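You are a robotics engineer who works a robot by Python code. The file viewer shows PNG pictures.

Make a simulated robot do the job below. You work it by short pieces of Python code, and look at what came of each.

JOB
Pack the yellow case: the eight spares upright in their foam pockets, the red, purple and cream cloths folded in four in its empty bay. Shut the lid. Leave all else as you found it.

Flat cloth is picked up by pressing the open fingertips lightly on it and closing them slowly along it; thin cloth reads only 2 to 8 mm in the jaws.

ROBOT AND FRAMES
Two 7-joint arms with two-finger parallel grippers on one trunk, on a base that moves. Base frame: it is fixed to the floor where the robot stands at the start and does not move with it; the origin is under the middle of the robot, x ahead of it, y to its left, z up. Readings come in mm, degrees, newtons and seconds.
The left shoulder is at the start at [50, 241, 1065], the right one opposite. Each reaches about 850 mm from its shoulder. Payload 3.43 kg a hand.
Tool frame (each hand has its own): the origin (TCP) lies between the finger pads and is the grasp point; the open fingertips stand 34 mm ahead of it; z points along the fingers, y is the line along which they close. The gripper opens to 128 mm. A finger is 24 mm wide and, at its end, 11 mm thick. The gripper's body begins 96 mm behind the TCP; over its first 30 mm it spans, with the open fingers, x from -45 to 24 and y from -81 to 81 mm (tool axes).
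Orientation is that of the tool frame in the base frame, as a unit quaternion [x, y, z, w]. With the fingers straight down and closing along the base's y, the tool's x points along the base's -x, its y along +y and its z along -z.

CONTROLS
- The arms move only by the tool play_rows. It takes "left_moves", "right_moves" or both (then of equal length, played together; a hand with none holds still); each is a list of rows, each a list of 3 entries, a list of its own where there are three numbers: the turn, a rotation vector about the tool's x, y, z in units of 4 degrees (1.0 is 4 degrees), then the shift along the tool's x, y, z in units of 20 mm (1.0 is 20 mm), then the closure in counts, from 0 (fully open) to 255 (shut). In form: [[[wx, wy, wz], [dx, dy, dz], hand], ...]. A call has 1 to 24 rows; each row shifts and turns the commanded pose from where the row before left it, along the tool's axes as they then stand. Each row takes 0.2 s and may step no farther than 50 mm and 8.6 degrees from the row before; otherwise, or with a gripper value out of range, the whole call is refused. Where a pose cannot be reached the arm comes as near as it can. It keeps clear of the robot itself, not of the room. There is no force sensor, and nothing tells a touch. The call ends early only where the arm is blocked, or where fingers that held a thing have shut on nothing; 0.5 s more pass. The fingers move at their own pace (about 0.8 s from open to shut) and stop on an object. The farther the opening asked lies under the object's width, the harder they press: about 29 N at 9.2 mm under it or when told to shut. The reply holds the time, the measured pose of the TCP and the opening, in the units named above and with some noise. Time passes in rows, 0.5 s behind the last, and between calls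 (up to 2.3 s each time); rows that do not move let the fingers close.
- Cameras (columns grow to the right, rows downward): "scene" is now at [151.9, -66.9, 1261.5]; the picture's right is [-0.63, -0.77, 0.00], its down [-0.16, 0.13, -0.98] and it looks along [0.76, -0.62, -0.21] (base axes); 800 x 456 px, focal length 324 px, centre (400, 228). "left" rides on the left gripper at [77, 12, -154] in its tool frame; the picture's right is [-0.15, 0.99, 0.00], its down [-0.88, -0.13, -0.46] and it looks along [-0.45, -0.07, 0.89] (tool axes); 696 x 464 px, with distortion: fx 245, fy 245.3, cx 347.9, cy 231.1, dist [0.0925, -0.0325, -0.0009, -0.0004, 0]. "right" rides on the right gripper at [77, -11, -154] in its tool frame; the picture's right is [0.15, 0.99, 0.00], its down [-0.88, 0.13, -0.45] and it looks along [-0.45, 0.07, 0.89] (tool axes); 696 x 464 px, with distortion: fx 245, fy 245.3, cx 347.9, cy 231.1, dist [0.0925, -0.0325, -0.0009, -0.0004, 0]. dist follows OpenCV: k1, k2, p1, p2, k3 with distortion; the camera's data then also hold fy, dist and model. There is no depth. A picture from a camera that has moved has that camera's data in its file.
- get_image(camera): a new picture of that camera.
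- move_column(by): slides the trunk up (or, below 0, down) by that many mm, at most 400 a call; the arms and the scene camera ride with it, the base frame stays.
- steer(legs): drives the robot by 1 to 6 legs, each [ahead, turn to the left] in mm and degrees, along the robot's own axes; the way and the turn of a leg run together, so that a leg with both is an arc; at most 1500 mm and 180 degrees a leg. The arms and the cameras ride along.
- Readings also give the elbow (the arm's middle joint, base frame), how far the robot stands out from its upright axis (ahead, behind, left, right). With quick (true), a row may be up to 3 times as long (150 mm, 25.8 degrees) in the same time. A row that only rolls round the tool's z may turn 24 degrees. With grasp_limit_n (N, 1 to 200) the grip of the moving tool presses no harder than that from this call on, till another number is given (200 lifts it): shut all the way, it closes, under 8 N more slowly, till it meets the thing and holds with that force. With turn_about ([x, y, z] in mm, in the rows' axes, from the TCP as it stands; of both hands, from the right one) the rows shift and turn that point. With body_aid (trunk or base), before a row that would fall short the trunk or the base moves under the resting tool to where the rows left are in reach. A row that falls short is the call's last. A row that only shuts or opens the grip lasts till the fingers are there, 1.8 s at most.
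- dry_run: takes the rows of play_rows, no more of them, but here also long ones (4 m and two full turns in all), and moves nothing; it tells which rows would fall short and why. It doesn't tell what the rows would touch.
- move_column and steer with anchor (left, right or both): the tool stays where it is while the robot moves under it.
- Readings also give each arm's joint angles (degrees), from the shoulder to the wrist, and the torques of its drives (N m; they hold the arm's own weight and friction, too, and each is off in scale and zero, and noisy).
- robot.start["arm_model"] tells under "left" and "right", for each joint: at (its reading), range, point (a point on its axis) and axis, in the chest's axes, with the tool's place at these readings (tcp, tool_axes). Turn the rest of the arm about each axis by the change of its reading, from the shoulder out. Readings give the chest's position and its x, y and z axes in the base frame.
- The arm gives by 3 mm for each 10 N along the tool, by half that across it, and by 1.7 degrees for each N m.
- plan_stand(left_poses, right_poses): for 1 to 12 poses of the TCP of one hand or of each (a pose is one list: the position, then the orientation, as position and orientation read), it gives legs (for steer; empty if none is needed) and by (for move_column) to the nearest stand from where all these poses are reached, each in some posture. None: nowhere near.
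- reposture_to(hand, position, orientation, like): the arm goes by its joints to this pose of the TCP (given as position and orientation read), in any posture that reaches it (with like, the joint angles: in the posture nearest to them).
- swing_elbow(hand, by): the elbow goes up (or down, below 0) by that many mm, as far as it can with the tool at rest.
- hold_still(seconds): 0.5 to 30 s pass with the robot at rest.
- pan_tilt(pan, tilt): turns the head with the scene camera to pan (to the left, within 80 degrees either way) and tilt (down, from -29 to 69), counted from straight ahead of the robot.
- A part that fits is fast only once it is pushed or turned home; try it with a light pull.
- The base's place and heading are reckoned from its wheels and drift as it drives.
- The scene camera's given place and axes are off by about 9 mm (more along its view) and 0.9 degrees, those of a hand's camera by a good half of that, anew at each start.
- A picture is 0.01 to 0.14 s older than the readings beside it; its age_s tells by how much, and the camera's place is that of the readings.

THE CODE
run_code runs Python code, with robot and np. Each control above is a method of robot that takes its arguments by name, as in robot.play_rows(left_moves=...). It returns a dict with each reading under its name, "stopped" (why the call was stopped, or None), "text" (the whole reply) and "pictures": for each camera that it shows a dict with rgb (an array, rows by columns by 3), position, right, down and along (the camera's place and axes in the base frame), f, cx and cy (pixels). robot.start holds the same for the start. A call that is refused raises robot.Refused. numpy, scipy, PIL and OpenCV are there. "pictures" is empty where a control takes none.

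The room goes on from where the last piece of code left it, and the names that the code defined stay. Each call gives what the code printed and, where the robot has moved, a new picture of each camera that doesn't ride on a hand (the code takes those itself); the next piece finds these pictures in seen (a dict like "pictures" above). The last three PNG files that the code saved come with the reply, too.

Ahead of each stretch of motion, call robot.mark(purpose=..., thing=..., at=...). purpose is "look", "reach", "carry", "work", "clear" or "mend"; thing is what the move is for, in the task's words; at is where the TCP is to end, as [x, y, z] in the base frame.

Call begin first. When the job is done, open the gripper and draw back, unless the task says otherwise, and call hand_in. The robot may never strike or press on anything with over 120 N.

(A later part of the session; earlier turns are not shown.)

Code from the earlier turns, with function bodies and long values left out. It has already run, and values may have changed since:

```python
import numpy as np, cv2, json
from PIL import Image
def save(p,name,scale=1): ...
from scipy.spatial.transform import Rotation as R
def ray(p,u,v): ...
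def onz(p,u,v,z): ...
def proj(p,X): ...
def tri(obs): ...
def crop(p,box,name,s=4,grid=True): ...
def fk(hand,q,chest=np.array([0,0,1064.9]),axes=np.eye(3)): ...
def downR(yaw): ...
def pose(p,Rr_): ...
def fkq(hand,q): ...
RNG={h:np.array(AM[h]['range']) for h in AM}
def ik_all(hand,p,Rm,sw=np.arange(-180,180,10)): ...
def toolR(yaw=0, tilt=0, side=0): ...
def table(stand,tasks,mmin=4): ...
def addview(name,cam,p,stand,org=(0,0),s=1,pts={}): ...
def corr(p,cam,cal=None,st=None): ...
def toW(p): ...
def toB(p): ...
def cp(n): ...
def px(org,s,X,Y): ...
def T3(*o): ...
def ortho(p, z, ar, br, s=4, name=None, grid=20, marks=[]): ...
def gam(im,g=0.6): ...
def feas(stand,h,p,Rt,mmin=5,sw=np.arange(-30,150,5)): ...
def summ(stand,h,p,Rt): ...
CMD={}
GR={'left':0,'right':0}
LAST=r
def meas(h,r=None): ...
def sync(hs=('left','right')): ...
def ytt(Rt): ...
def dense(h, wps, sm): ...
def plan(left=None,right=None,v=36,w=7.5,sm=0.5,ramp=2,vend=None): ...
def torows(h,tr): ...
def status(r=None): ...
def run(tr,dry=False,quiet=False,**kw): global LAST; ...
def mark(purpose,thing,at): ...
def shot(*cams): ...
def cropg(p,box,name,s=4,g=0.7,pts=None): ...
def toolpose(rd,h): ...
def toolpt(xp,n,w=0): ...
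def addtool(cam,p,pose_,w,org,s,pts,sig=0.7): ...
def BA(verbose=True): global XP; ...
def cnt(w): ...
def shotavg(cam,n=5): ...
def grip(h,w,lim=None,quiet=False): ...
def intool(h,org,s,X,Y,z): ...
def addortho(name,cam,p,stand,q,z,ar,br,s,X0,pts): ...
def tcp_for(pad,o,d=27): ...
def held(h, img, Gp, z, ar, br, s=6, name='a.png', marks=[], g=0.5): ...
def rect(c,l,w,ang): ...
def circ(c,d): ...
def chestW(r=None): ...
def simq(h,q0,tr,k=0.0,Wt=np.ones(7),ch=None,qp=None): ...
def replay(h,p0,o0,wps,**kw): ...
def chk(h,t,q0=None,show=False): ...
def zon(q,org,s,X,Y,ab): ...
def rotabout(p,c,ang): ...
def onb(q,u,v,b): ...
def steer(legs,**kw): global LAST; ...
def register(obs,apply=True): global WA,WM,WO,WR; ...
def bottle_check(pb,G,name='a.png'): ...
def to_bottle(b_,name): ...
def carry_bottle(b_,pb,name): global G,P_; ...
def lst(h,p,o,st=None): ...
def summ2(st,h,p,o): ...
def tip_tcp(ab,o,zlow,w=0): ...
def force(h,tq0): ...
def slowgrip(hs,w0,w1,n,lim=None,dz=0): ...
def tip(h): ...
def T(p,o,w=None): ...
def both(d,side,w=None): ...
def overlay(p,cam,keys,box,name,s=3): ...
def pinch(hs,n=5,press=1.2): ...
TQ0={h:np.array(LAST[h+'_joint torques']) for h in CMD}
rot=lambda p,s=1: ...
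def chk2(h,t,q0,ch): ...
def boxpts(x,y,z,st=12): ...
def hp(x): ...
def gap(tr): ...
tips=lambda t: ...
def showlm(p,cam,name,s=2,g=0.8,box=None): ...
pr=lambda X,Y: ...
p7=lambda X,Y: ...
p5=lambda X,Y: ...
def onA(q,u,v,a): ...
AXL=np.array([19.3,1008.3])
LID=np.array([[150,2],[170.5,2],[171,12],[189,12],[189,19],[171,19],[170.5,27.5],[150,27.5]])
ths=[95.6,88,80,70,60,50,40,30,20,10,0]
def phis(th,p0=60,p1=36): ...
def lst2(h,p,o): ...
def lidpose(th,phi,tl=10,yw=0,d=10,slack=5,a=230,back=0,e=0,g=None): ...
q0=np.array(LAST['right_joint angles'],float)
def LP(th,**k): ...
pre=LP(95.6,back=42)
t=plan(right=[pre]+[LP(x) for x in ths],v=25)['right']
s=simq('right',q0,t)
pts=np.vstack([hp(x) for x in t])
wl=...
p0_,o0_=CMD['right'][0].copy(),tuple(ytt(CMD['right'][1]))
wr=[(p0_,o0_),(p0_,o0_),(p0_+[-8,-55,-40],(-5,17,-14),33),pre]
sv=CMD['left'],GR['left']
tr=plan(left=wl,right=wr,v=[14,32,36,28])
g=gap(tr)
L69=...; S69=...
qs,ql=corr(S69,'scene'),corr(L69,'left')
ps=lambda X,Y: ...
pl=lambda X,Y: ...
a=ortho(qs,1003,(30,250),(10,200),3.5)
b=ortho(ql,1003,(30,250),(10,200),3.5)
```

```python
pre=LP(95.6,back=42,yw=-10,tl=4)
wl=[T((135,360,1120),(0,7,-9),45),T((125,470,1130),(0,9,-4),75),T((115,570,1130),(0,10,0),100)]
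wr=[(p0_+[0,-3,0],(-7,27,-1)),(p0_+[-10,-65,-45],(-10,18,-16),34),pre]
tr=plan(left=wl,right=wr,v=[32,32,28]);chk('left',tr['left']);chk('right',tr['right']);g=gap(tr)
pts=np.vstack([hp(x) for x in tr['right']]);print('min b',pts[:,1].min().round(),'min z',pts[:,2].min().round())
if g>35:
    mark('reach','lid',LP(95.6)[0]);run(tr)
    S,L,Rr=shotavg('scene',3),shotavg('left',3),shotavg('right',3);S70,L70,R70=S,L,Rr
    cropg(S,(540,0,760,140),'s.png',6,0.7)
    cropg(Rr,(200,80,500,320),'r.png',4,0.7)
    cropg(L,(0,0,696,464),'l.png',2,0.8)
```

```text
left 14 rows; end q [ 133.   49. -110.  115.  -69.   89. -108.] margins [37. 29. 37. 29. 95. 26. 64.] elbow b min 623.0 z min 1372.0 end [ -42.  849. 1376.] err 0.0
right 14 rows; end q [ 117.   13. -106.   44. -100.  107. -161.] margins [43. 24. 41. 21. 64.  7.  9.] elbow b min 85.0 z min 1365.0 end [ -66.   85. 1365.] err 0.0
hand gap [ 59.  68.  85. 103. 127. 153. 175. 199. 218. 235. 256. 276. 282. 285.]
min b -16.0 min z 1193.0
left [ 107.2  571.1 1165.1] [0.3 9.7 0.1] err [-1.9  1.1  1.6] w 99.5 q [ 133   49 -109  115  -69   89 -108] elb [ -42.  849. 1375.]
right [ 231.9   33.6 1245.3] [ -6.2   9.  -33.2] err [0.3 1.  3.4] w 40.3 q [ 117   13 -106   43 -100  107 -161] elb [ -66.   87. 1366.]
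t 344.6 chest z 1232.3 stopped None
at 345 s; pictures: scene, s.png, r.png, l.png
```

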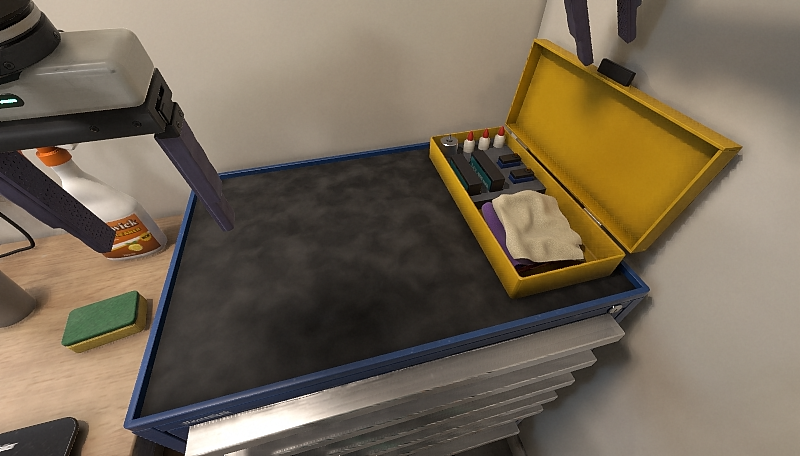

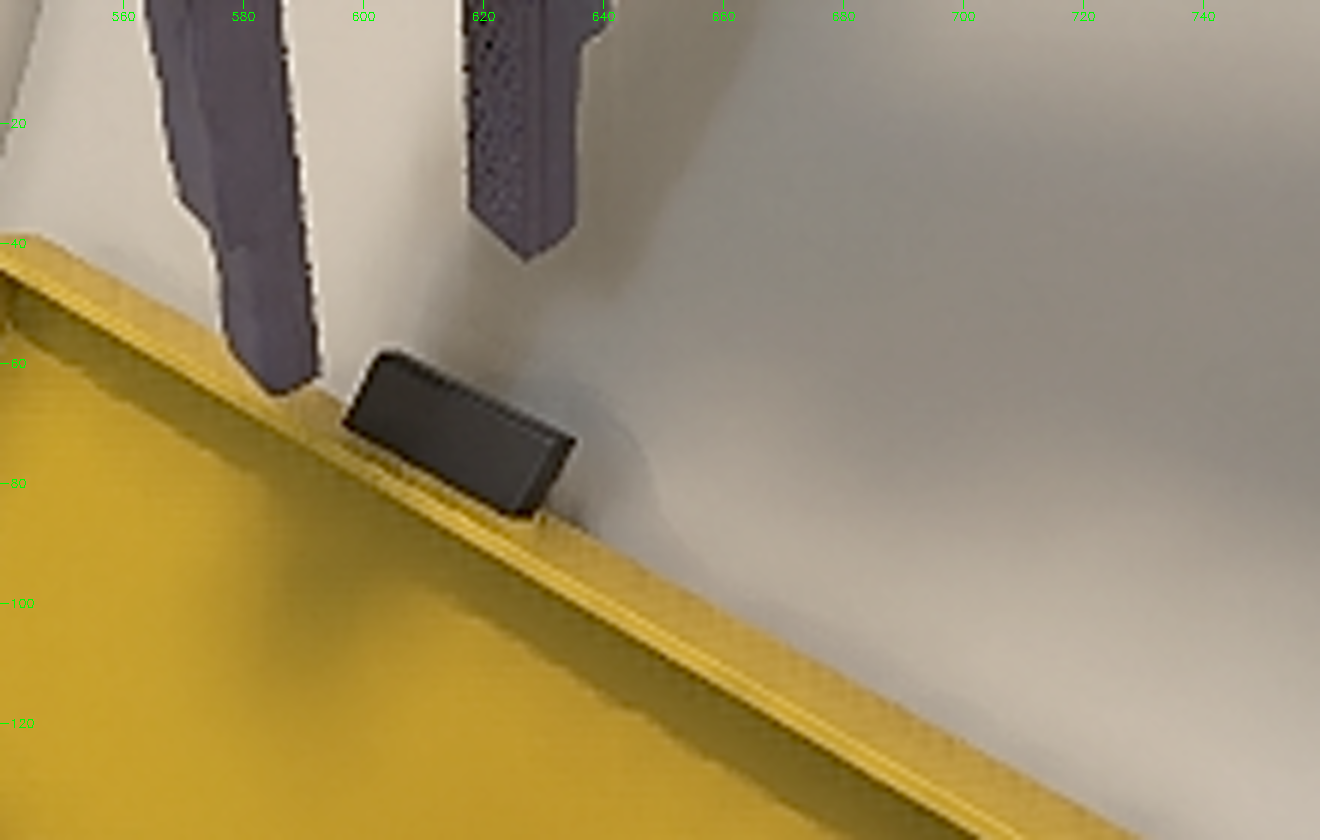

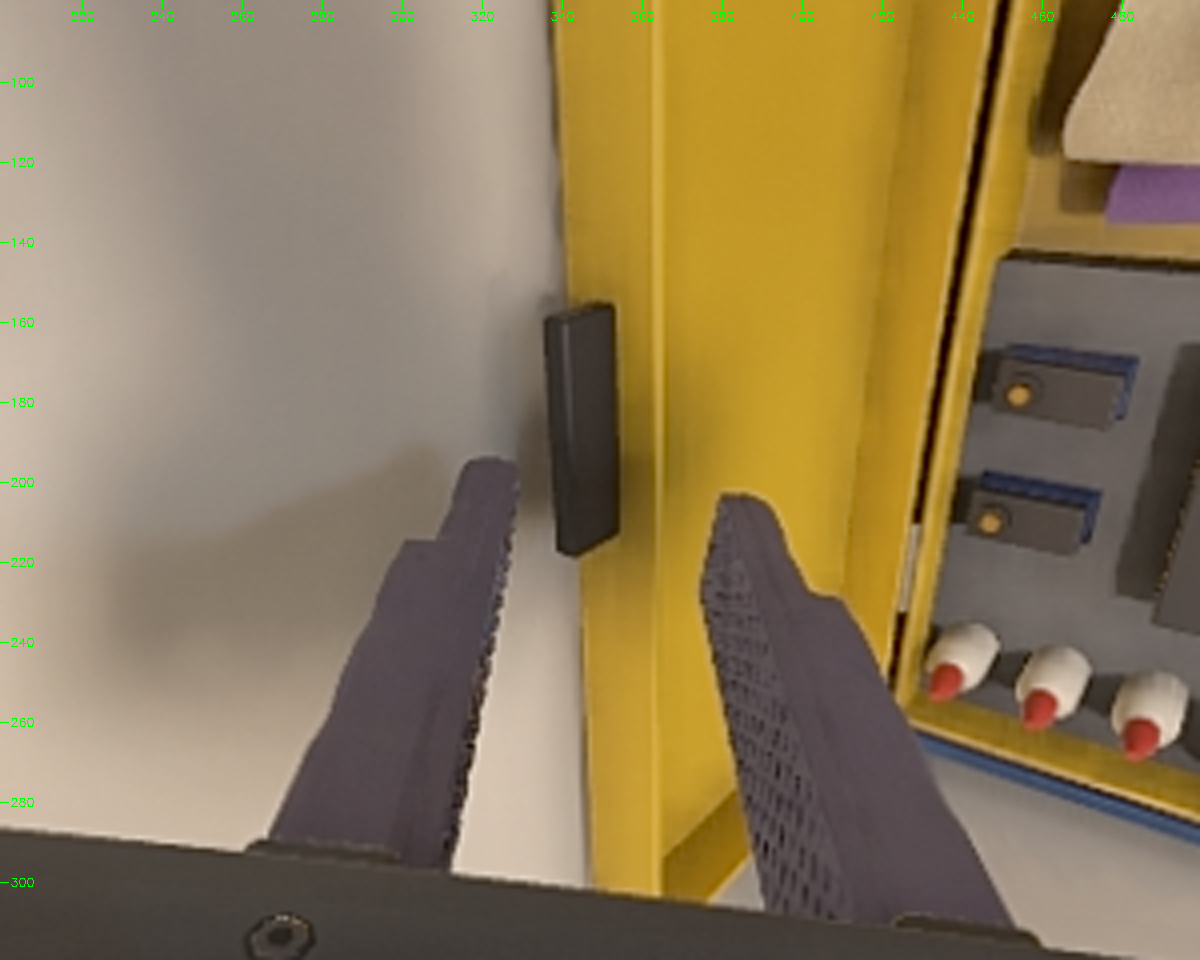

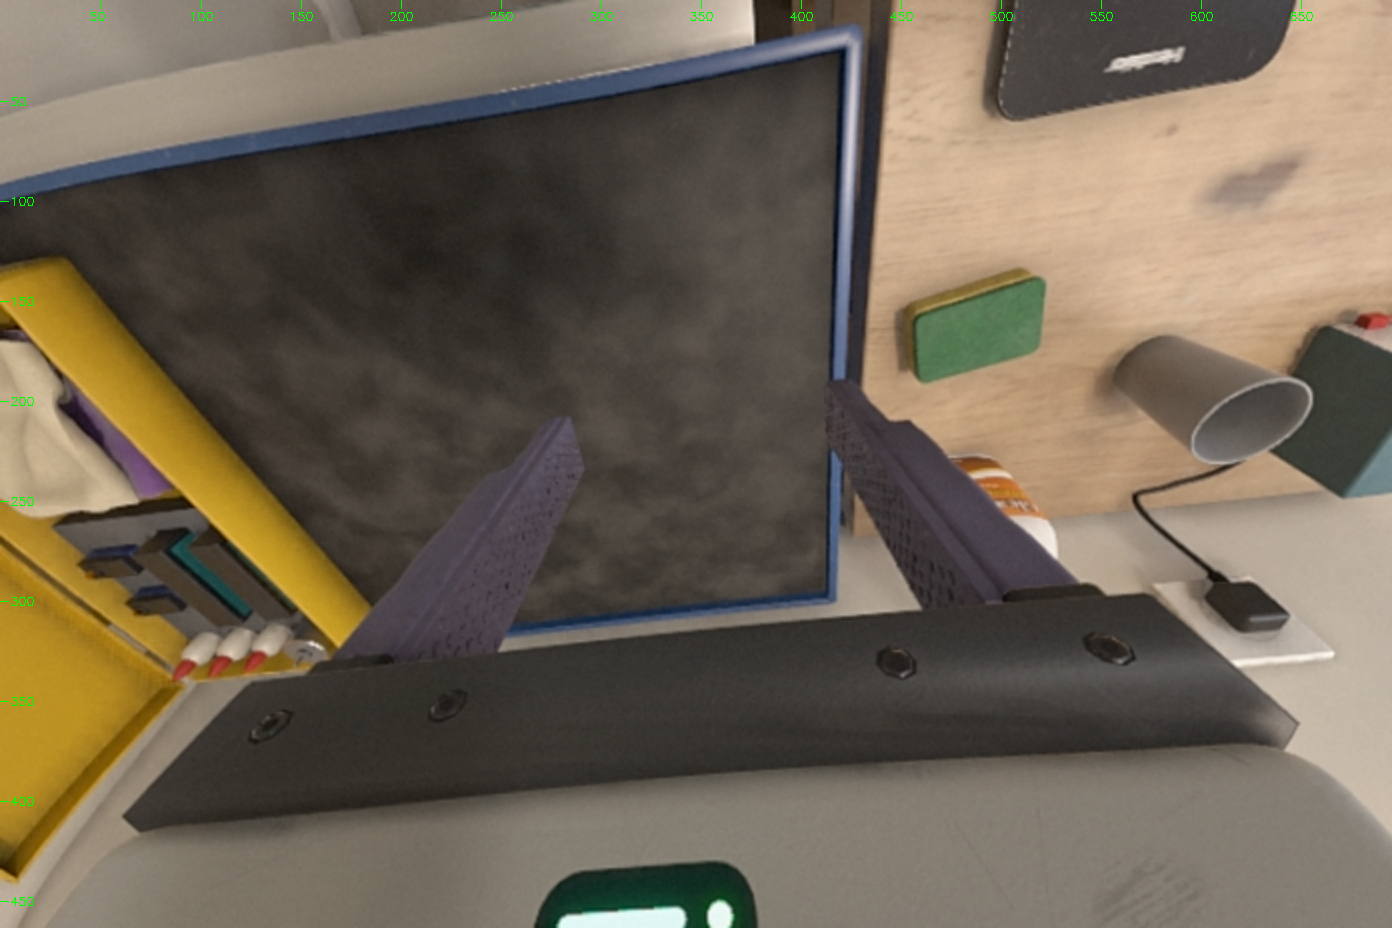

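```python
S,L,Rr=shotavg('scene',5),shotavg('left',5),shotavg('right',5);S70,L70,R70=S,L,Rr
cropg(S,(440,130,660,300),'s.png',6,0.8)
cropg(Rr,(420,0,696,300),'r.png',4,0.8)
cropg(L,(0,110,200,350),'l.png',5,0.8)
qs,qr=corr(S,'scene'),corr(Rr,'right')
ps=lambda X,Y:(qs,*px((540,0),6,X,Y));pr=lambda X,Y:(qr,*px((200,80),4,X,Y))
print('near top back',T3(ps(577,438),pr(544,319)),'near top',T3(ps(555,443),pr(565,320)),'near base',T3(ps(513,517),pr(613,303)),'far top',T3(ps(378,353),pr(577,557)))
```

```text
near top back (array([ 200.2,  -17.3, 1195.4]), [0.1, 0.1]) near top (array([ 199.9,  -11.7, 1195. ]), [0.1, 0.1]) near base (array([ 199.6,   -9.8, 1178.9]), [0.1, 0.1]) far top (array([ 258.5,  -11.2, 1194.9]), [0.1, 0.1])
at 345 s; pictures: s.png, r.png, l.png
```

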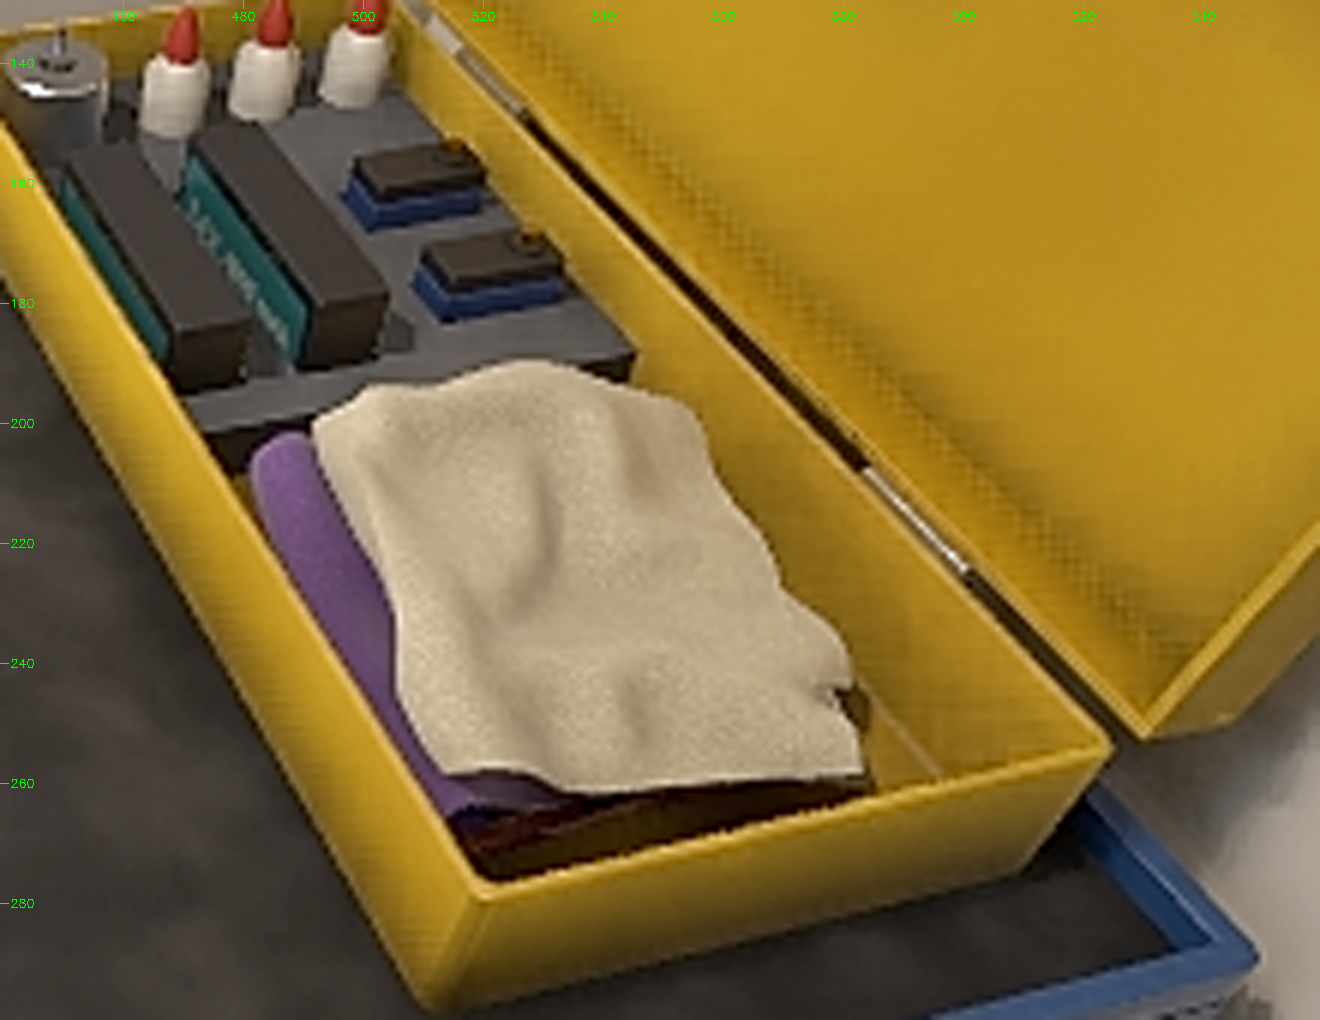

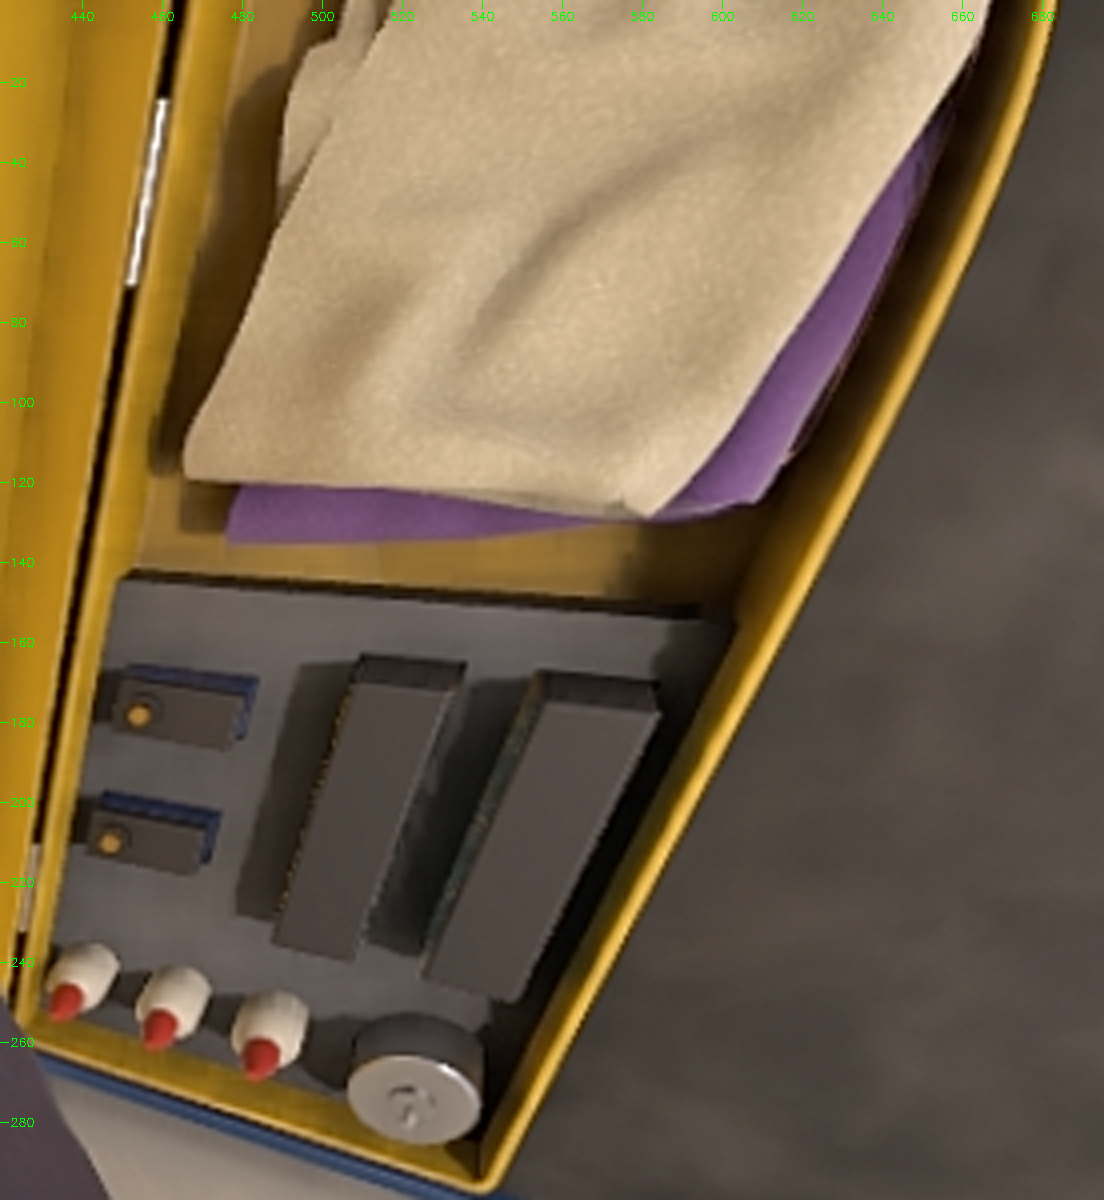

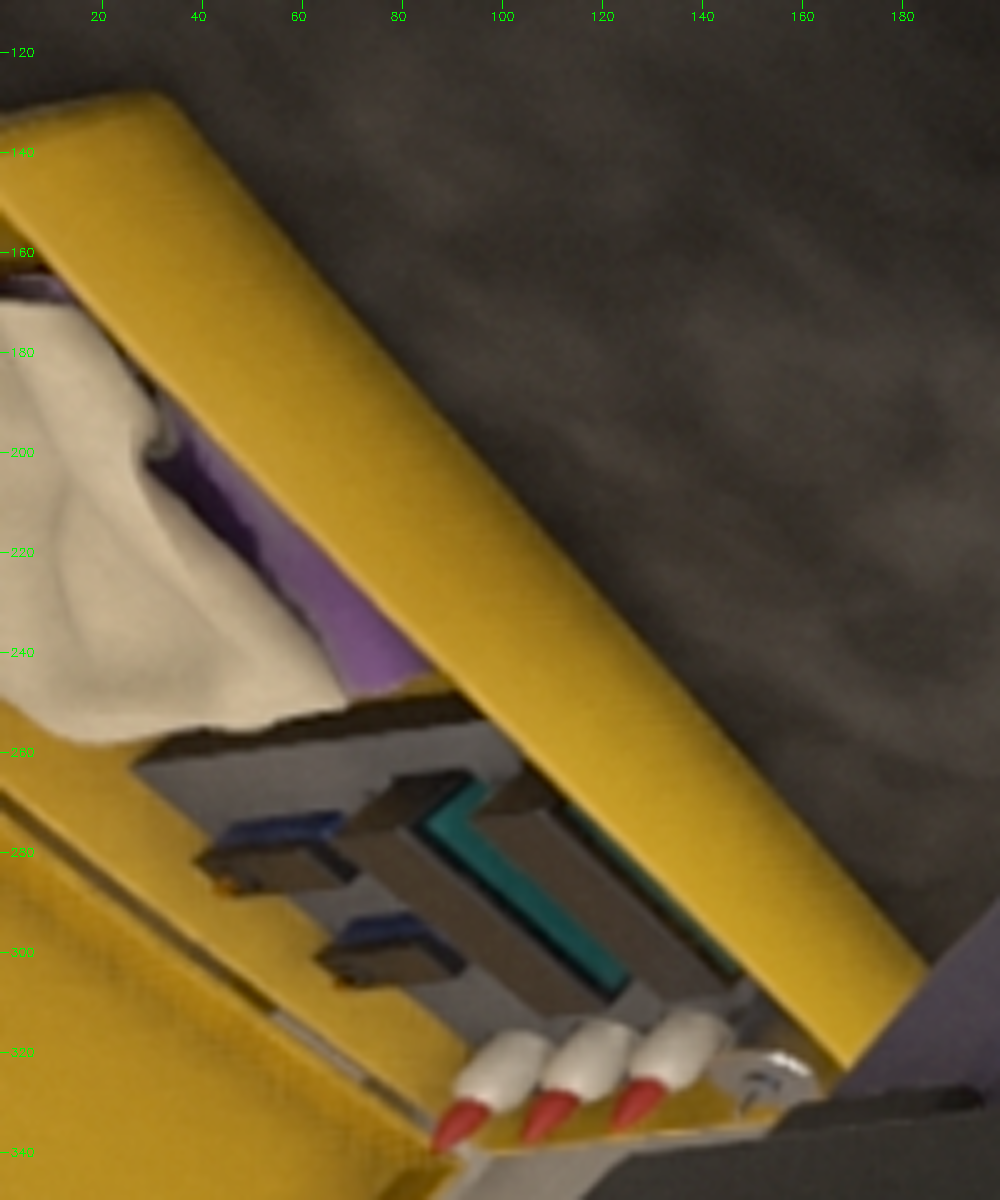

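```python
OFF=np.array([0,-0.8,-2.6])
def LQ(th,**k):
    p,o,w=LP(th,**k);return (p+OFF,o,w)
mark('reach','lid',LQ(95.6)[0])
tr=plan(right=[LQ(95.6,tl=3,yw=-9)],v=12,ramp=1);chk('right',tr['right']);ok=run(tr)
TQ0['right']=np.array(LAST['right_joint torques'])
Rr=shotavg('right',2);cropg(Rr,(260,120,460,280),'r0.png',5,0.7)
if ok:
    mark('work','lid',LQ(0)[0])
    tr=plan(right=[LQ(90),LQ(85),LQ(80)],v=10,ramp=1,sm=0.3);chk('right',tr['right']);run(tr)
    S,Rr=shotavg('scene',3),shotavg('right',2)
    cropg(Rr,(260,120,460,280),'r.png',5,0.7)
    showlm(S,'scene','s.png',3,box=(400,0,780,320))
```

```text
right 5 rows; end q [ 114.   17. -107.   47. -101.  104. -160.] margins [54. 37. 40. 42. 63.  8. 11.] elbow b min 64.0 z min 1349.0 end [ -67.   64. 1349.] err 0.0
left [ 107.2  571.  1165.1] [0.3 9.7 0.1] err [-1.9  1.   1.6] w 99.5 q [ 133   49 -109  115  -68   89 -108] elb [ -42.  849. 1375.]
right [ 233.     9.1 1207.5] [ -5.7   7.6 -33.6] err [0.8 0.9 3.2] w 40.3 q [ 114   16 -107   47 -101  104 -161] elb [ -66.   66. 1350.]
t 346.0 chest z 1232.3 stopped None
right 7 rows; end q [ 116.   17. -106.   59. -101.  104. -155.] margins [54. 40. 40. 46. 63. 10. 12.] elbow b min 64.0 z min 1350.0 end [ -71.   64. 1359.] err 0.0
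left [ 107.2  570.9 1165.1] [0.3 9.7 0.1] err [-1.9  0.9  1.6] w 99.5 q [ 133   49 -109  115  -68   89 -108] elb [ -42.  849. 1375.]
right [ 229.4   58.8 1212.2] [  1.1   9.1 -36.4] err [0.2 1.  3.4] w 30.7 q [ 116   16 -106   59 -102  105 -155] elb [ -71.   67. 1360.]
t 347.9 chest z 1232.3 stopped None
scene cFL [1296.3  410.9]
scene cFR [1510.2  381. ]
scene cNL [1561.1  835.5]
scene cNR [1875.   763.8]
scene cabFL [590.1 529.4]
scene cabNL [ 399.3 1256. ]
scene cabNR [1949.6  869. ]
scene fo [1641.4  565.6]
at 348 s; pictures: scene, r0.png, r.png, s.png
```

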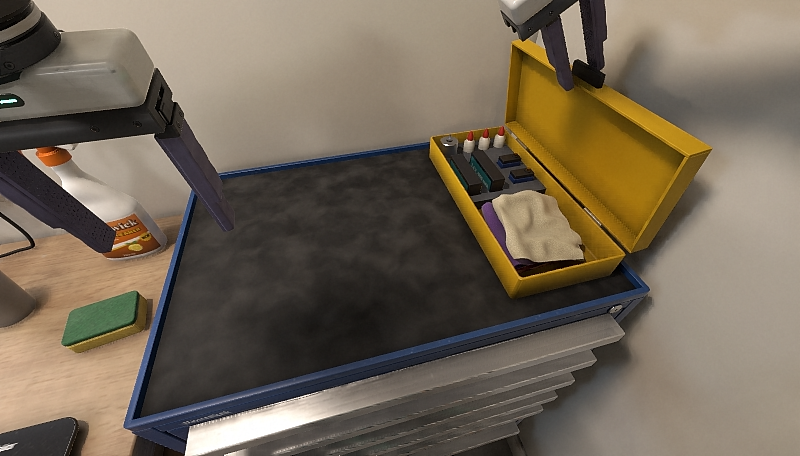

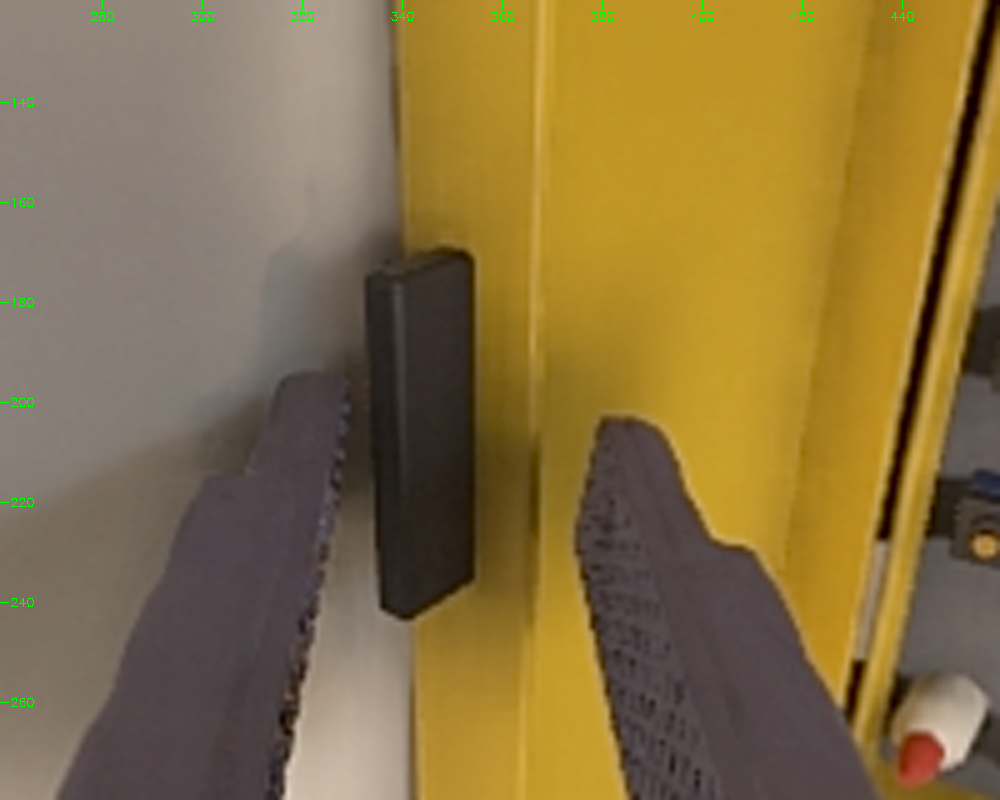

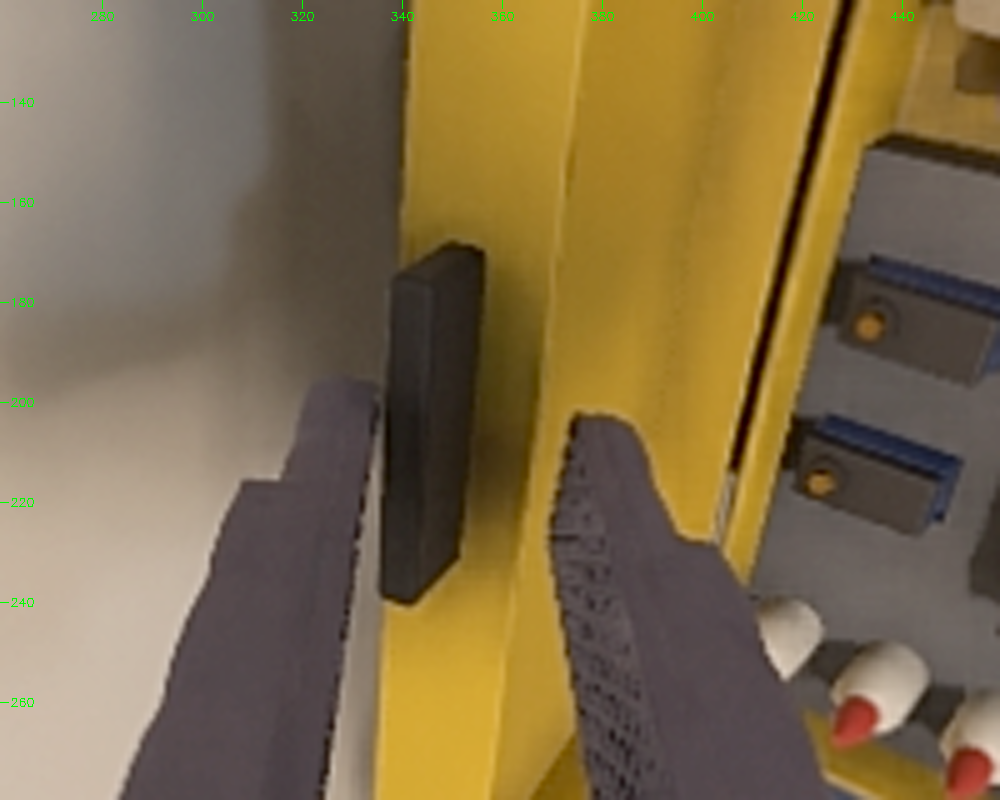

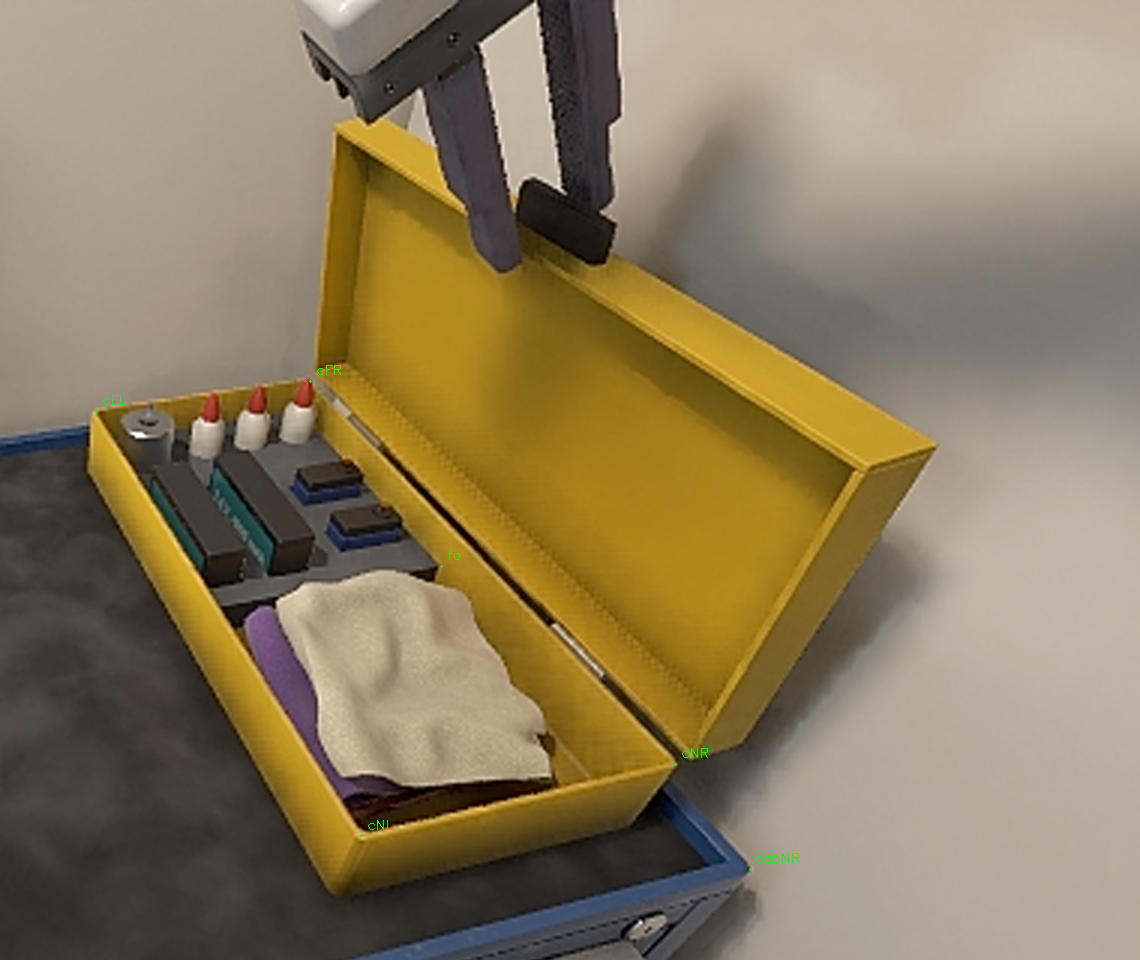

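```python
Pl=np.vstack([np.linspace(LID[i],LID[i+1],20) for i in range(7)]);TC=np.array([189,15.5])
def rng(th,d=10):
    psi=np.radians(phis(th,56,42)-th);w=np.array([np.cos(psi),np.sin(psi)]);c=np.array([-w[1],w[0]])
    lev=min(LID[3]@w,LID[4]@w)-d;m=Pl@w>lev-2;x=(Pl[m]-TC)@c;return x.min(),x.max()
def LC(th,sl=3,**k):
    lo0,hi0=rng(th);lo=min(rng(t)[0] for t in (th,min(th+6,95.6)))-sl;hi=max(rng(t)[1] for t in (th,max(th-12,0)))+sl
    p,o,w=LQ(th,d=10,e=(lo+hi)/2-(lo0+hi0)/2,**k);return (p,o,hi-lo+(1.5 if th>60 else 0))
seq=[74,66,58,50,42,34,26,18,11,6]
W=[LC(t) for t in seq]
for t,w in zip(seq,W): print(t,w[0].round(1),np.round(w[1]),round(w[2],1),np.round(rng(t),1))
tr=plan(right=W,v=16,sm=0.3);chk('right',tr['right']);g=gap(tr)
if g>40:
    mark('work','lid',LQ(0)[0]);run(tr)
    S,L,Rr=shotavg('scene',3),shotavg('left',3),shotavg('right',2)
    cropg(Rr,(260,120,460,280),'r.png',5,0.7)
    showlm(S,'scene','s.png',4,box=(380,80,680,320))
    cropg(L,(0,110,200,350),'l.png',5,0.8)
```

```text
74 [ 227.8   77.4 1205.1] [  4.  10. -37.] 32.7 [-19.3   3.3]
66 [ 226.   102.3 1198.9] [  7.  11. -39.] 29.9 [-6.7  3.4]
58 [ 224.2  122.1 1192.5] [ 11.  13. -41.] 16.4 [-5.1  3.5]
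50 [ 222.4  144.  1179.7] [ 13.  15. -42.] 16.4 [-3.6  3.5]
42 [ 221.9  163.6 1163.3] [ 14.  15. -44.] 16.9 [-3.5  4.8]
34 [ 221.5  177.4 1147.1] [ 15.  16. -45.] 28.2 [-3.4  6.4]
26 [ 221.   191.5 1125.9] [ 16.  16. -46.] 31.2 [-3.3  8.4]
18 [ 220.6  202.3 1103. ] [ 17.  16. -48.] 34.5 [-3.1 20. ]
11 [ 220.2  208.8 1081.9] [ 18.  16. -49.] 37.6 [-2.9 23. ]
6 [ 220.   212.7 1065.6] [ 18.  16. -50.] 37.5 [-2.8 25.2]
right 17 rows; end q [ 105.    4. -114.   82. -115.   99. -125.] margins [54. 27. 33. 59. 49. 11. 18.] elbow b min 64.0 z min 1305.0 end [ -31.  129. 1305.] err 0.0
hand gap [234. 223. 206. 189. 171. 153. 135. 118. 103.  90.  79.  68.  58.  51.  50.  53.  56.]
left [ 107.2  570.9 1165.1] [0.3 9.7 0.1] err [-1.9  0.9  1.6] w 99.5 q [ 133   49 -109  115  -68   89 -108] elb [ -42.  849. 1375.]
right [ 220.9  212.6 1067.9] [ 18.7  16.4 -49.7] err [ 0.9 -0.1  2.3] w 38.5 q [ 105    4 -114   82 -114   99 -126] elb [ -32.  129. 1307.]
t 351.9 chest z 1232.3 stopped None
scene cFL [1728.6  547.9]
scene cFR [2013.8  508.1]
scene cNL [2081.9 1114.1]
scene cNR [2500.4 1018.6]
scene cabFL [786.9 706. ]
scene cabNL [ 532.7 1674.9]
scene cabNR [2599.8 1158.8]
scene fo [2188.8  754.2]
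at 352 s; pictures: scene, r.png, s.png, l.png
```

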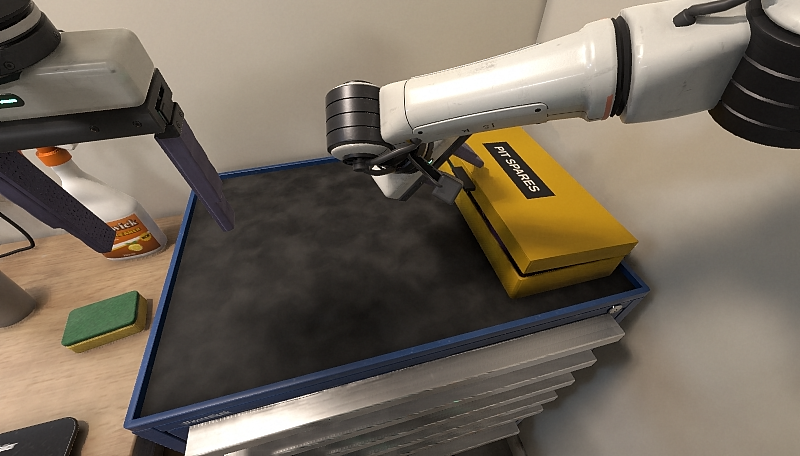

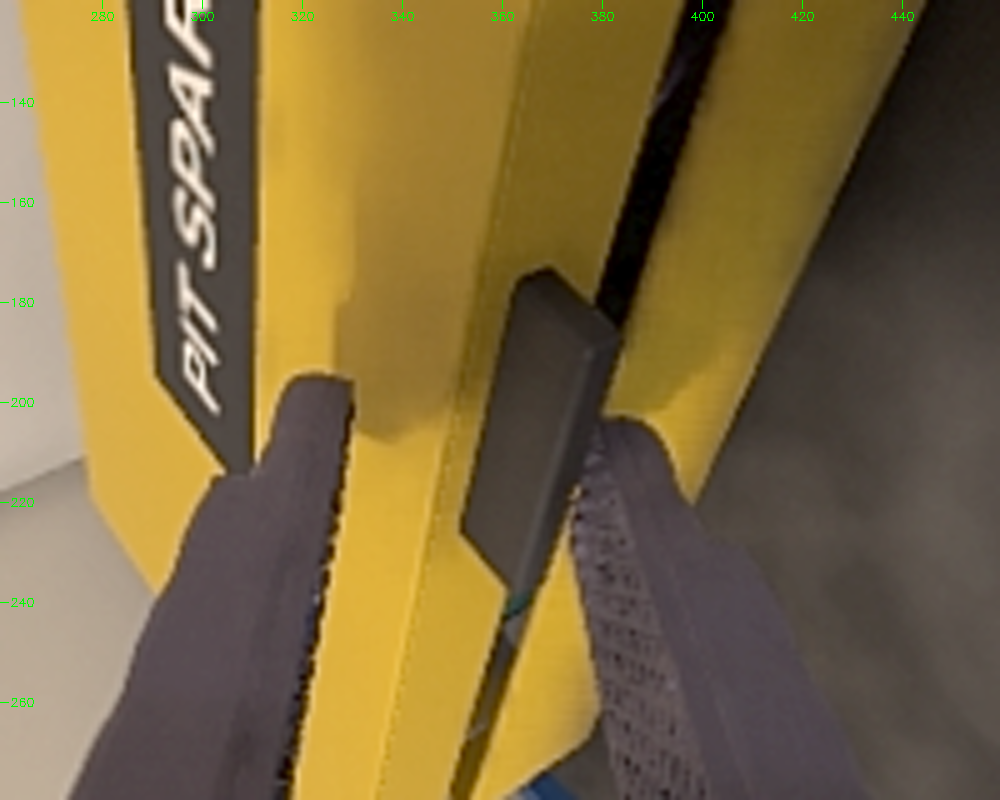

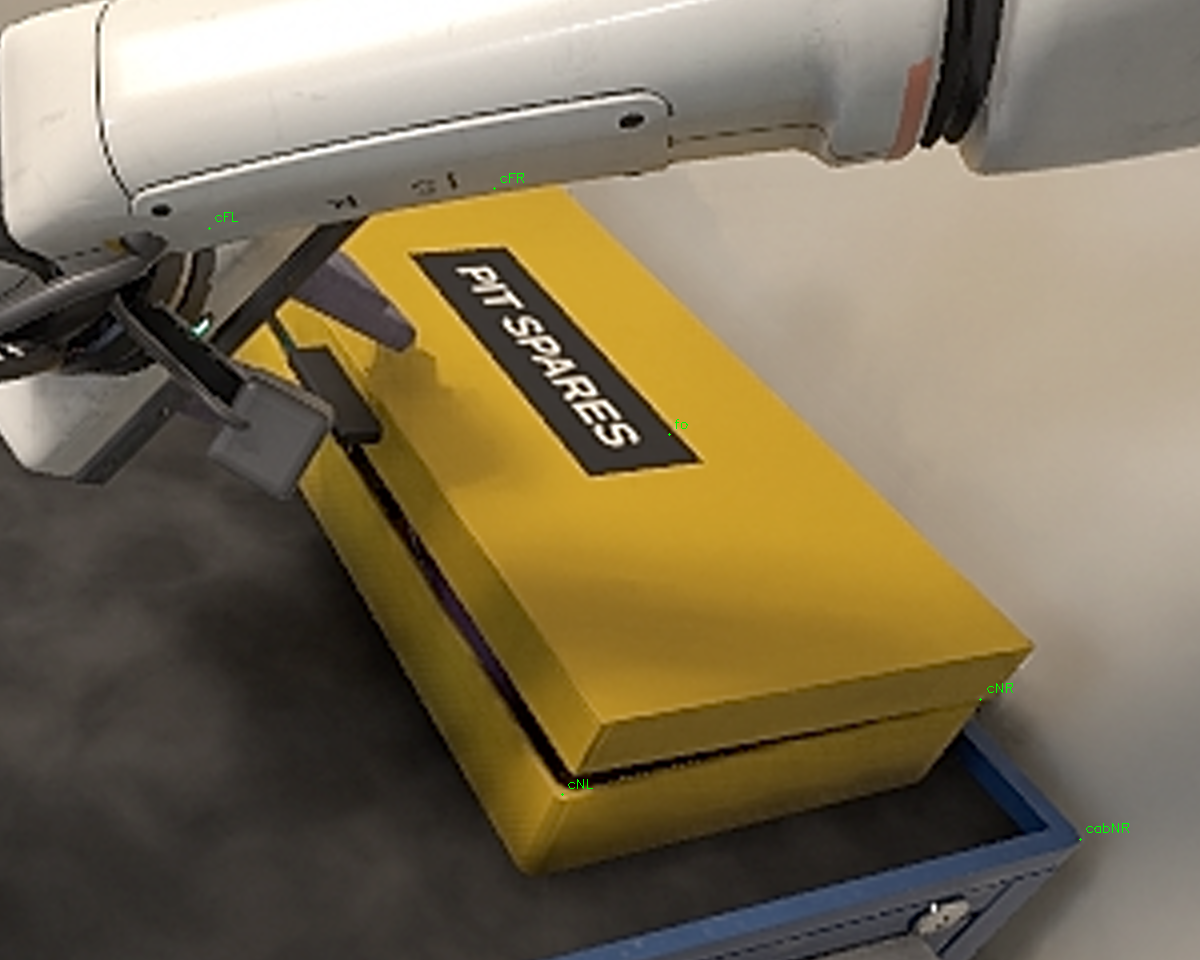

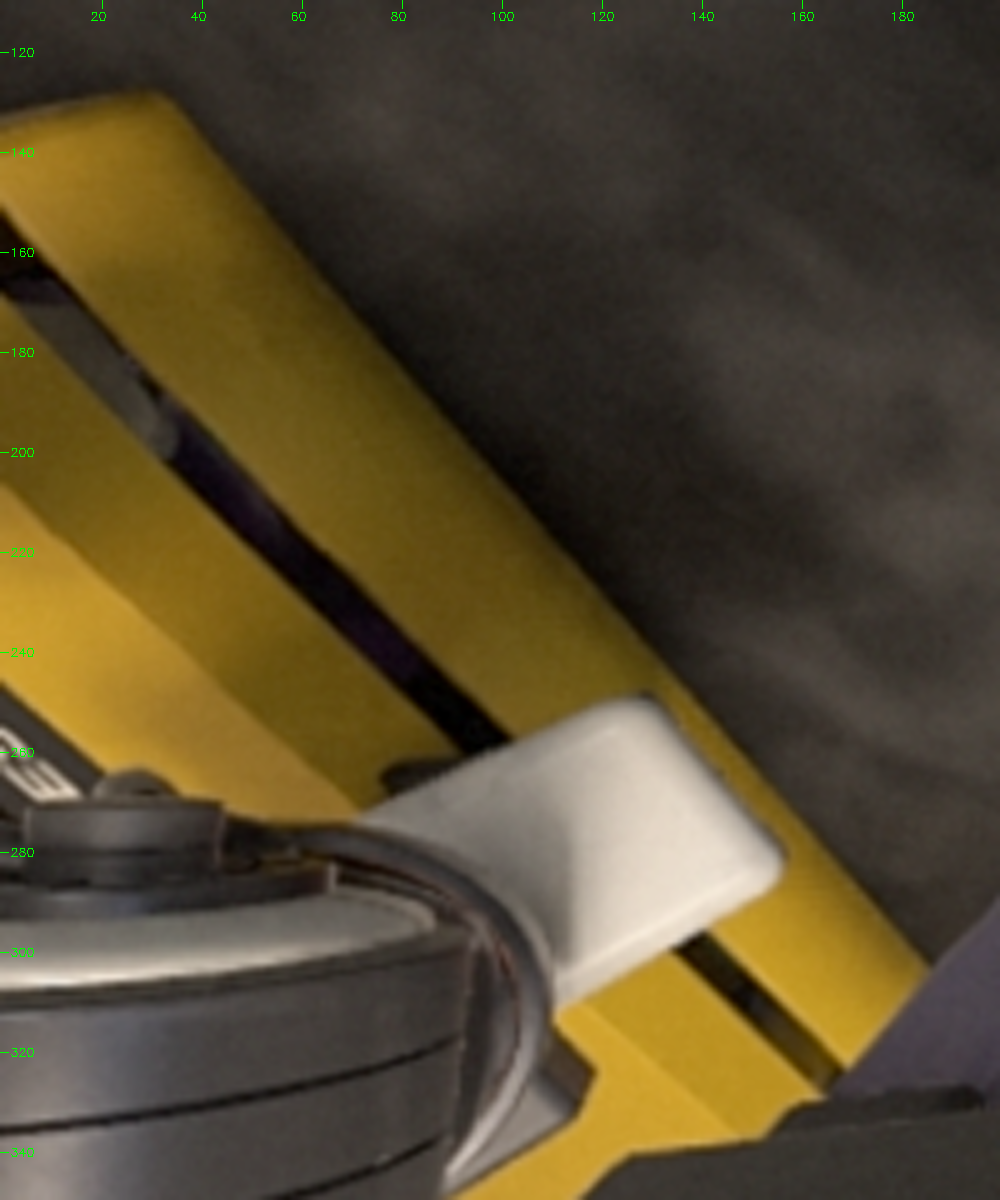

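```python
TQ0['right']=np.array(LAST['right_joint torques'])
p,o,w=LC(0);o=tuple(ytt(CMD['right'][1]));M=toolR(*o).as_matrix()
def lowO(p,g=38.5): 
    c=[p+M@np.array([x,y,34]) for x in (-11,11) for y in (-g/2,g/2)];c=[k for k in c if k[1]<p[1]-22];return min(c,key=lambda k:k[2]).round(1)
print(lowO(CMD['right'][0]+[0.9,0,2.3]),lowO(p+[0.9,0,2.3]))
pp=p.copy();pp[2]-=lowO(p+[0.9,0,2.3])[2]-1035.8+5
print(p,pp)
mark('work','lid',pp)
run(plan(right=[(p,o,None),(pp,o,None)],v=[7,4],ramp=1,sm=0.2))
print(force('right',TQ0['right']))
S,L,Rr=shotavg('scene',3),shotavg('left',3),shotavg('right',2);S71,L71,R71=S,L,Rr
cropg(Rr,(260,60,500,280),'r.png',5,0.7)
showlm(S,'scene','s.png',6,box=(440,160,660,310))
cropg(L,(0,110,200,350),'l.png',5,0.8)
```

```text
[ 224.9  173.6 1057.8] [ 224.6  176.3 1037.9]
[ 219.6309791   215.45048482 1045.66115927] [ 219.6309791   215.45048482 1038.56115927]
left [ 106.4  571.2 1165.2] [0.3 9.8 0.1] err [-2.7  1.2  1.7] w 99.5 q [ 133   49 -109  115  -69   89 -108] elb [ -42.  849. 1375.]
right [ 221.1  215.7 1047.7] [ 19.   16.4 -51.4] err [1.5 0.3 9.1] w 37.7 q [ 103    2 -116   80 -116   99 -124] elb [ -27.  138. 1294.]
t 353.6 chest z 1232.3 stopped None
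[ 0.5 -0.2 13.4]
scene cFL [2592.5  822.9]
scene cFR [3019.6  763.3]
scene cNL [3121.2 1669.3]
scene cNR [3747.6 1526.5]
scene cabFL [1182.3 1059.4]
scene cabNL [ 802.5 2507.8]
scene cabNR [3896.5 1736.4]
scene fo [3281.5 1131.4]
at 354 s; pictures: scene, r.png, s.png, l.png
```

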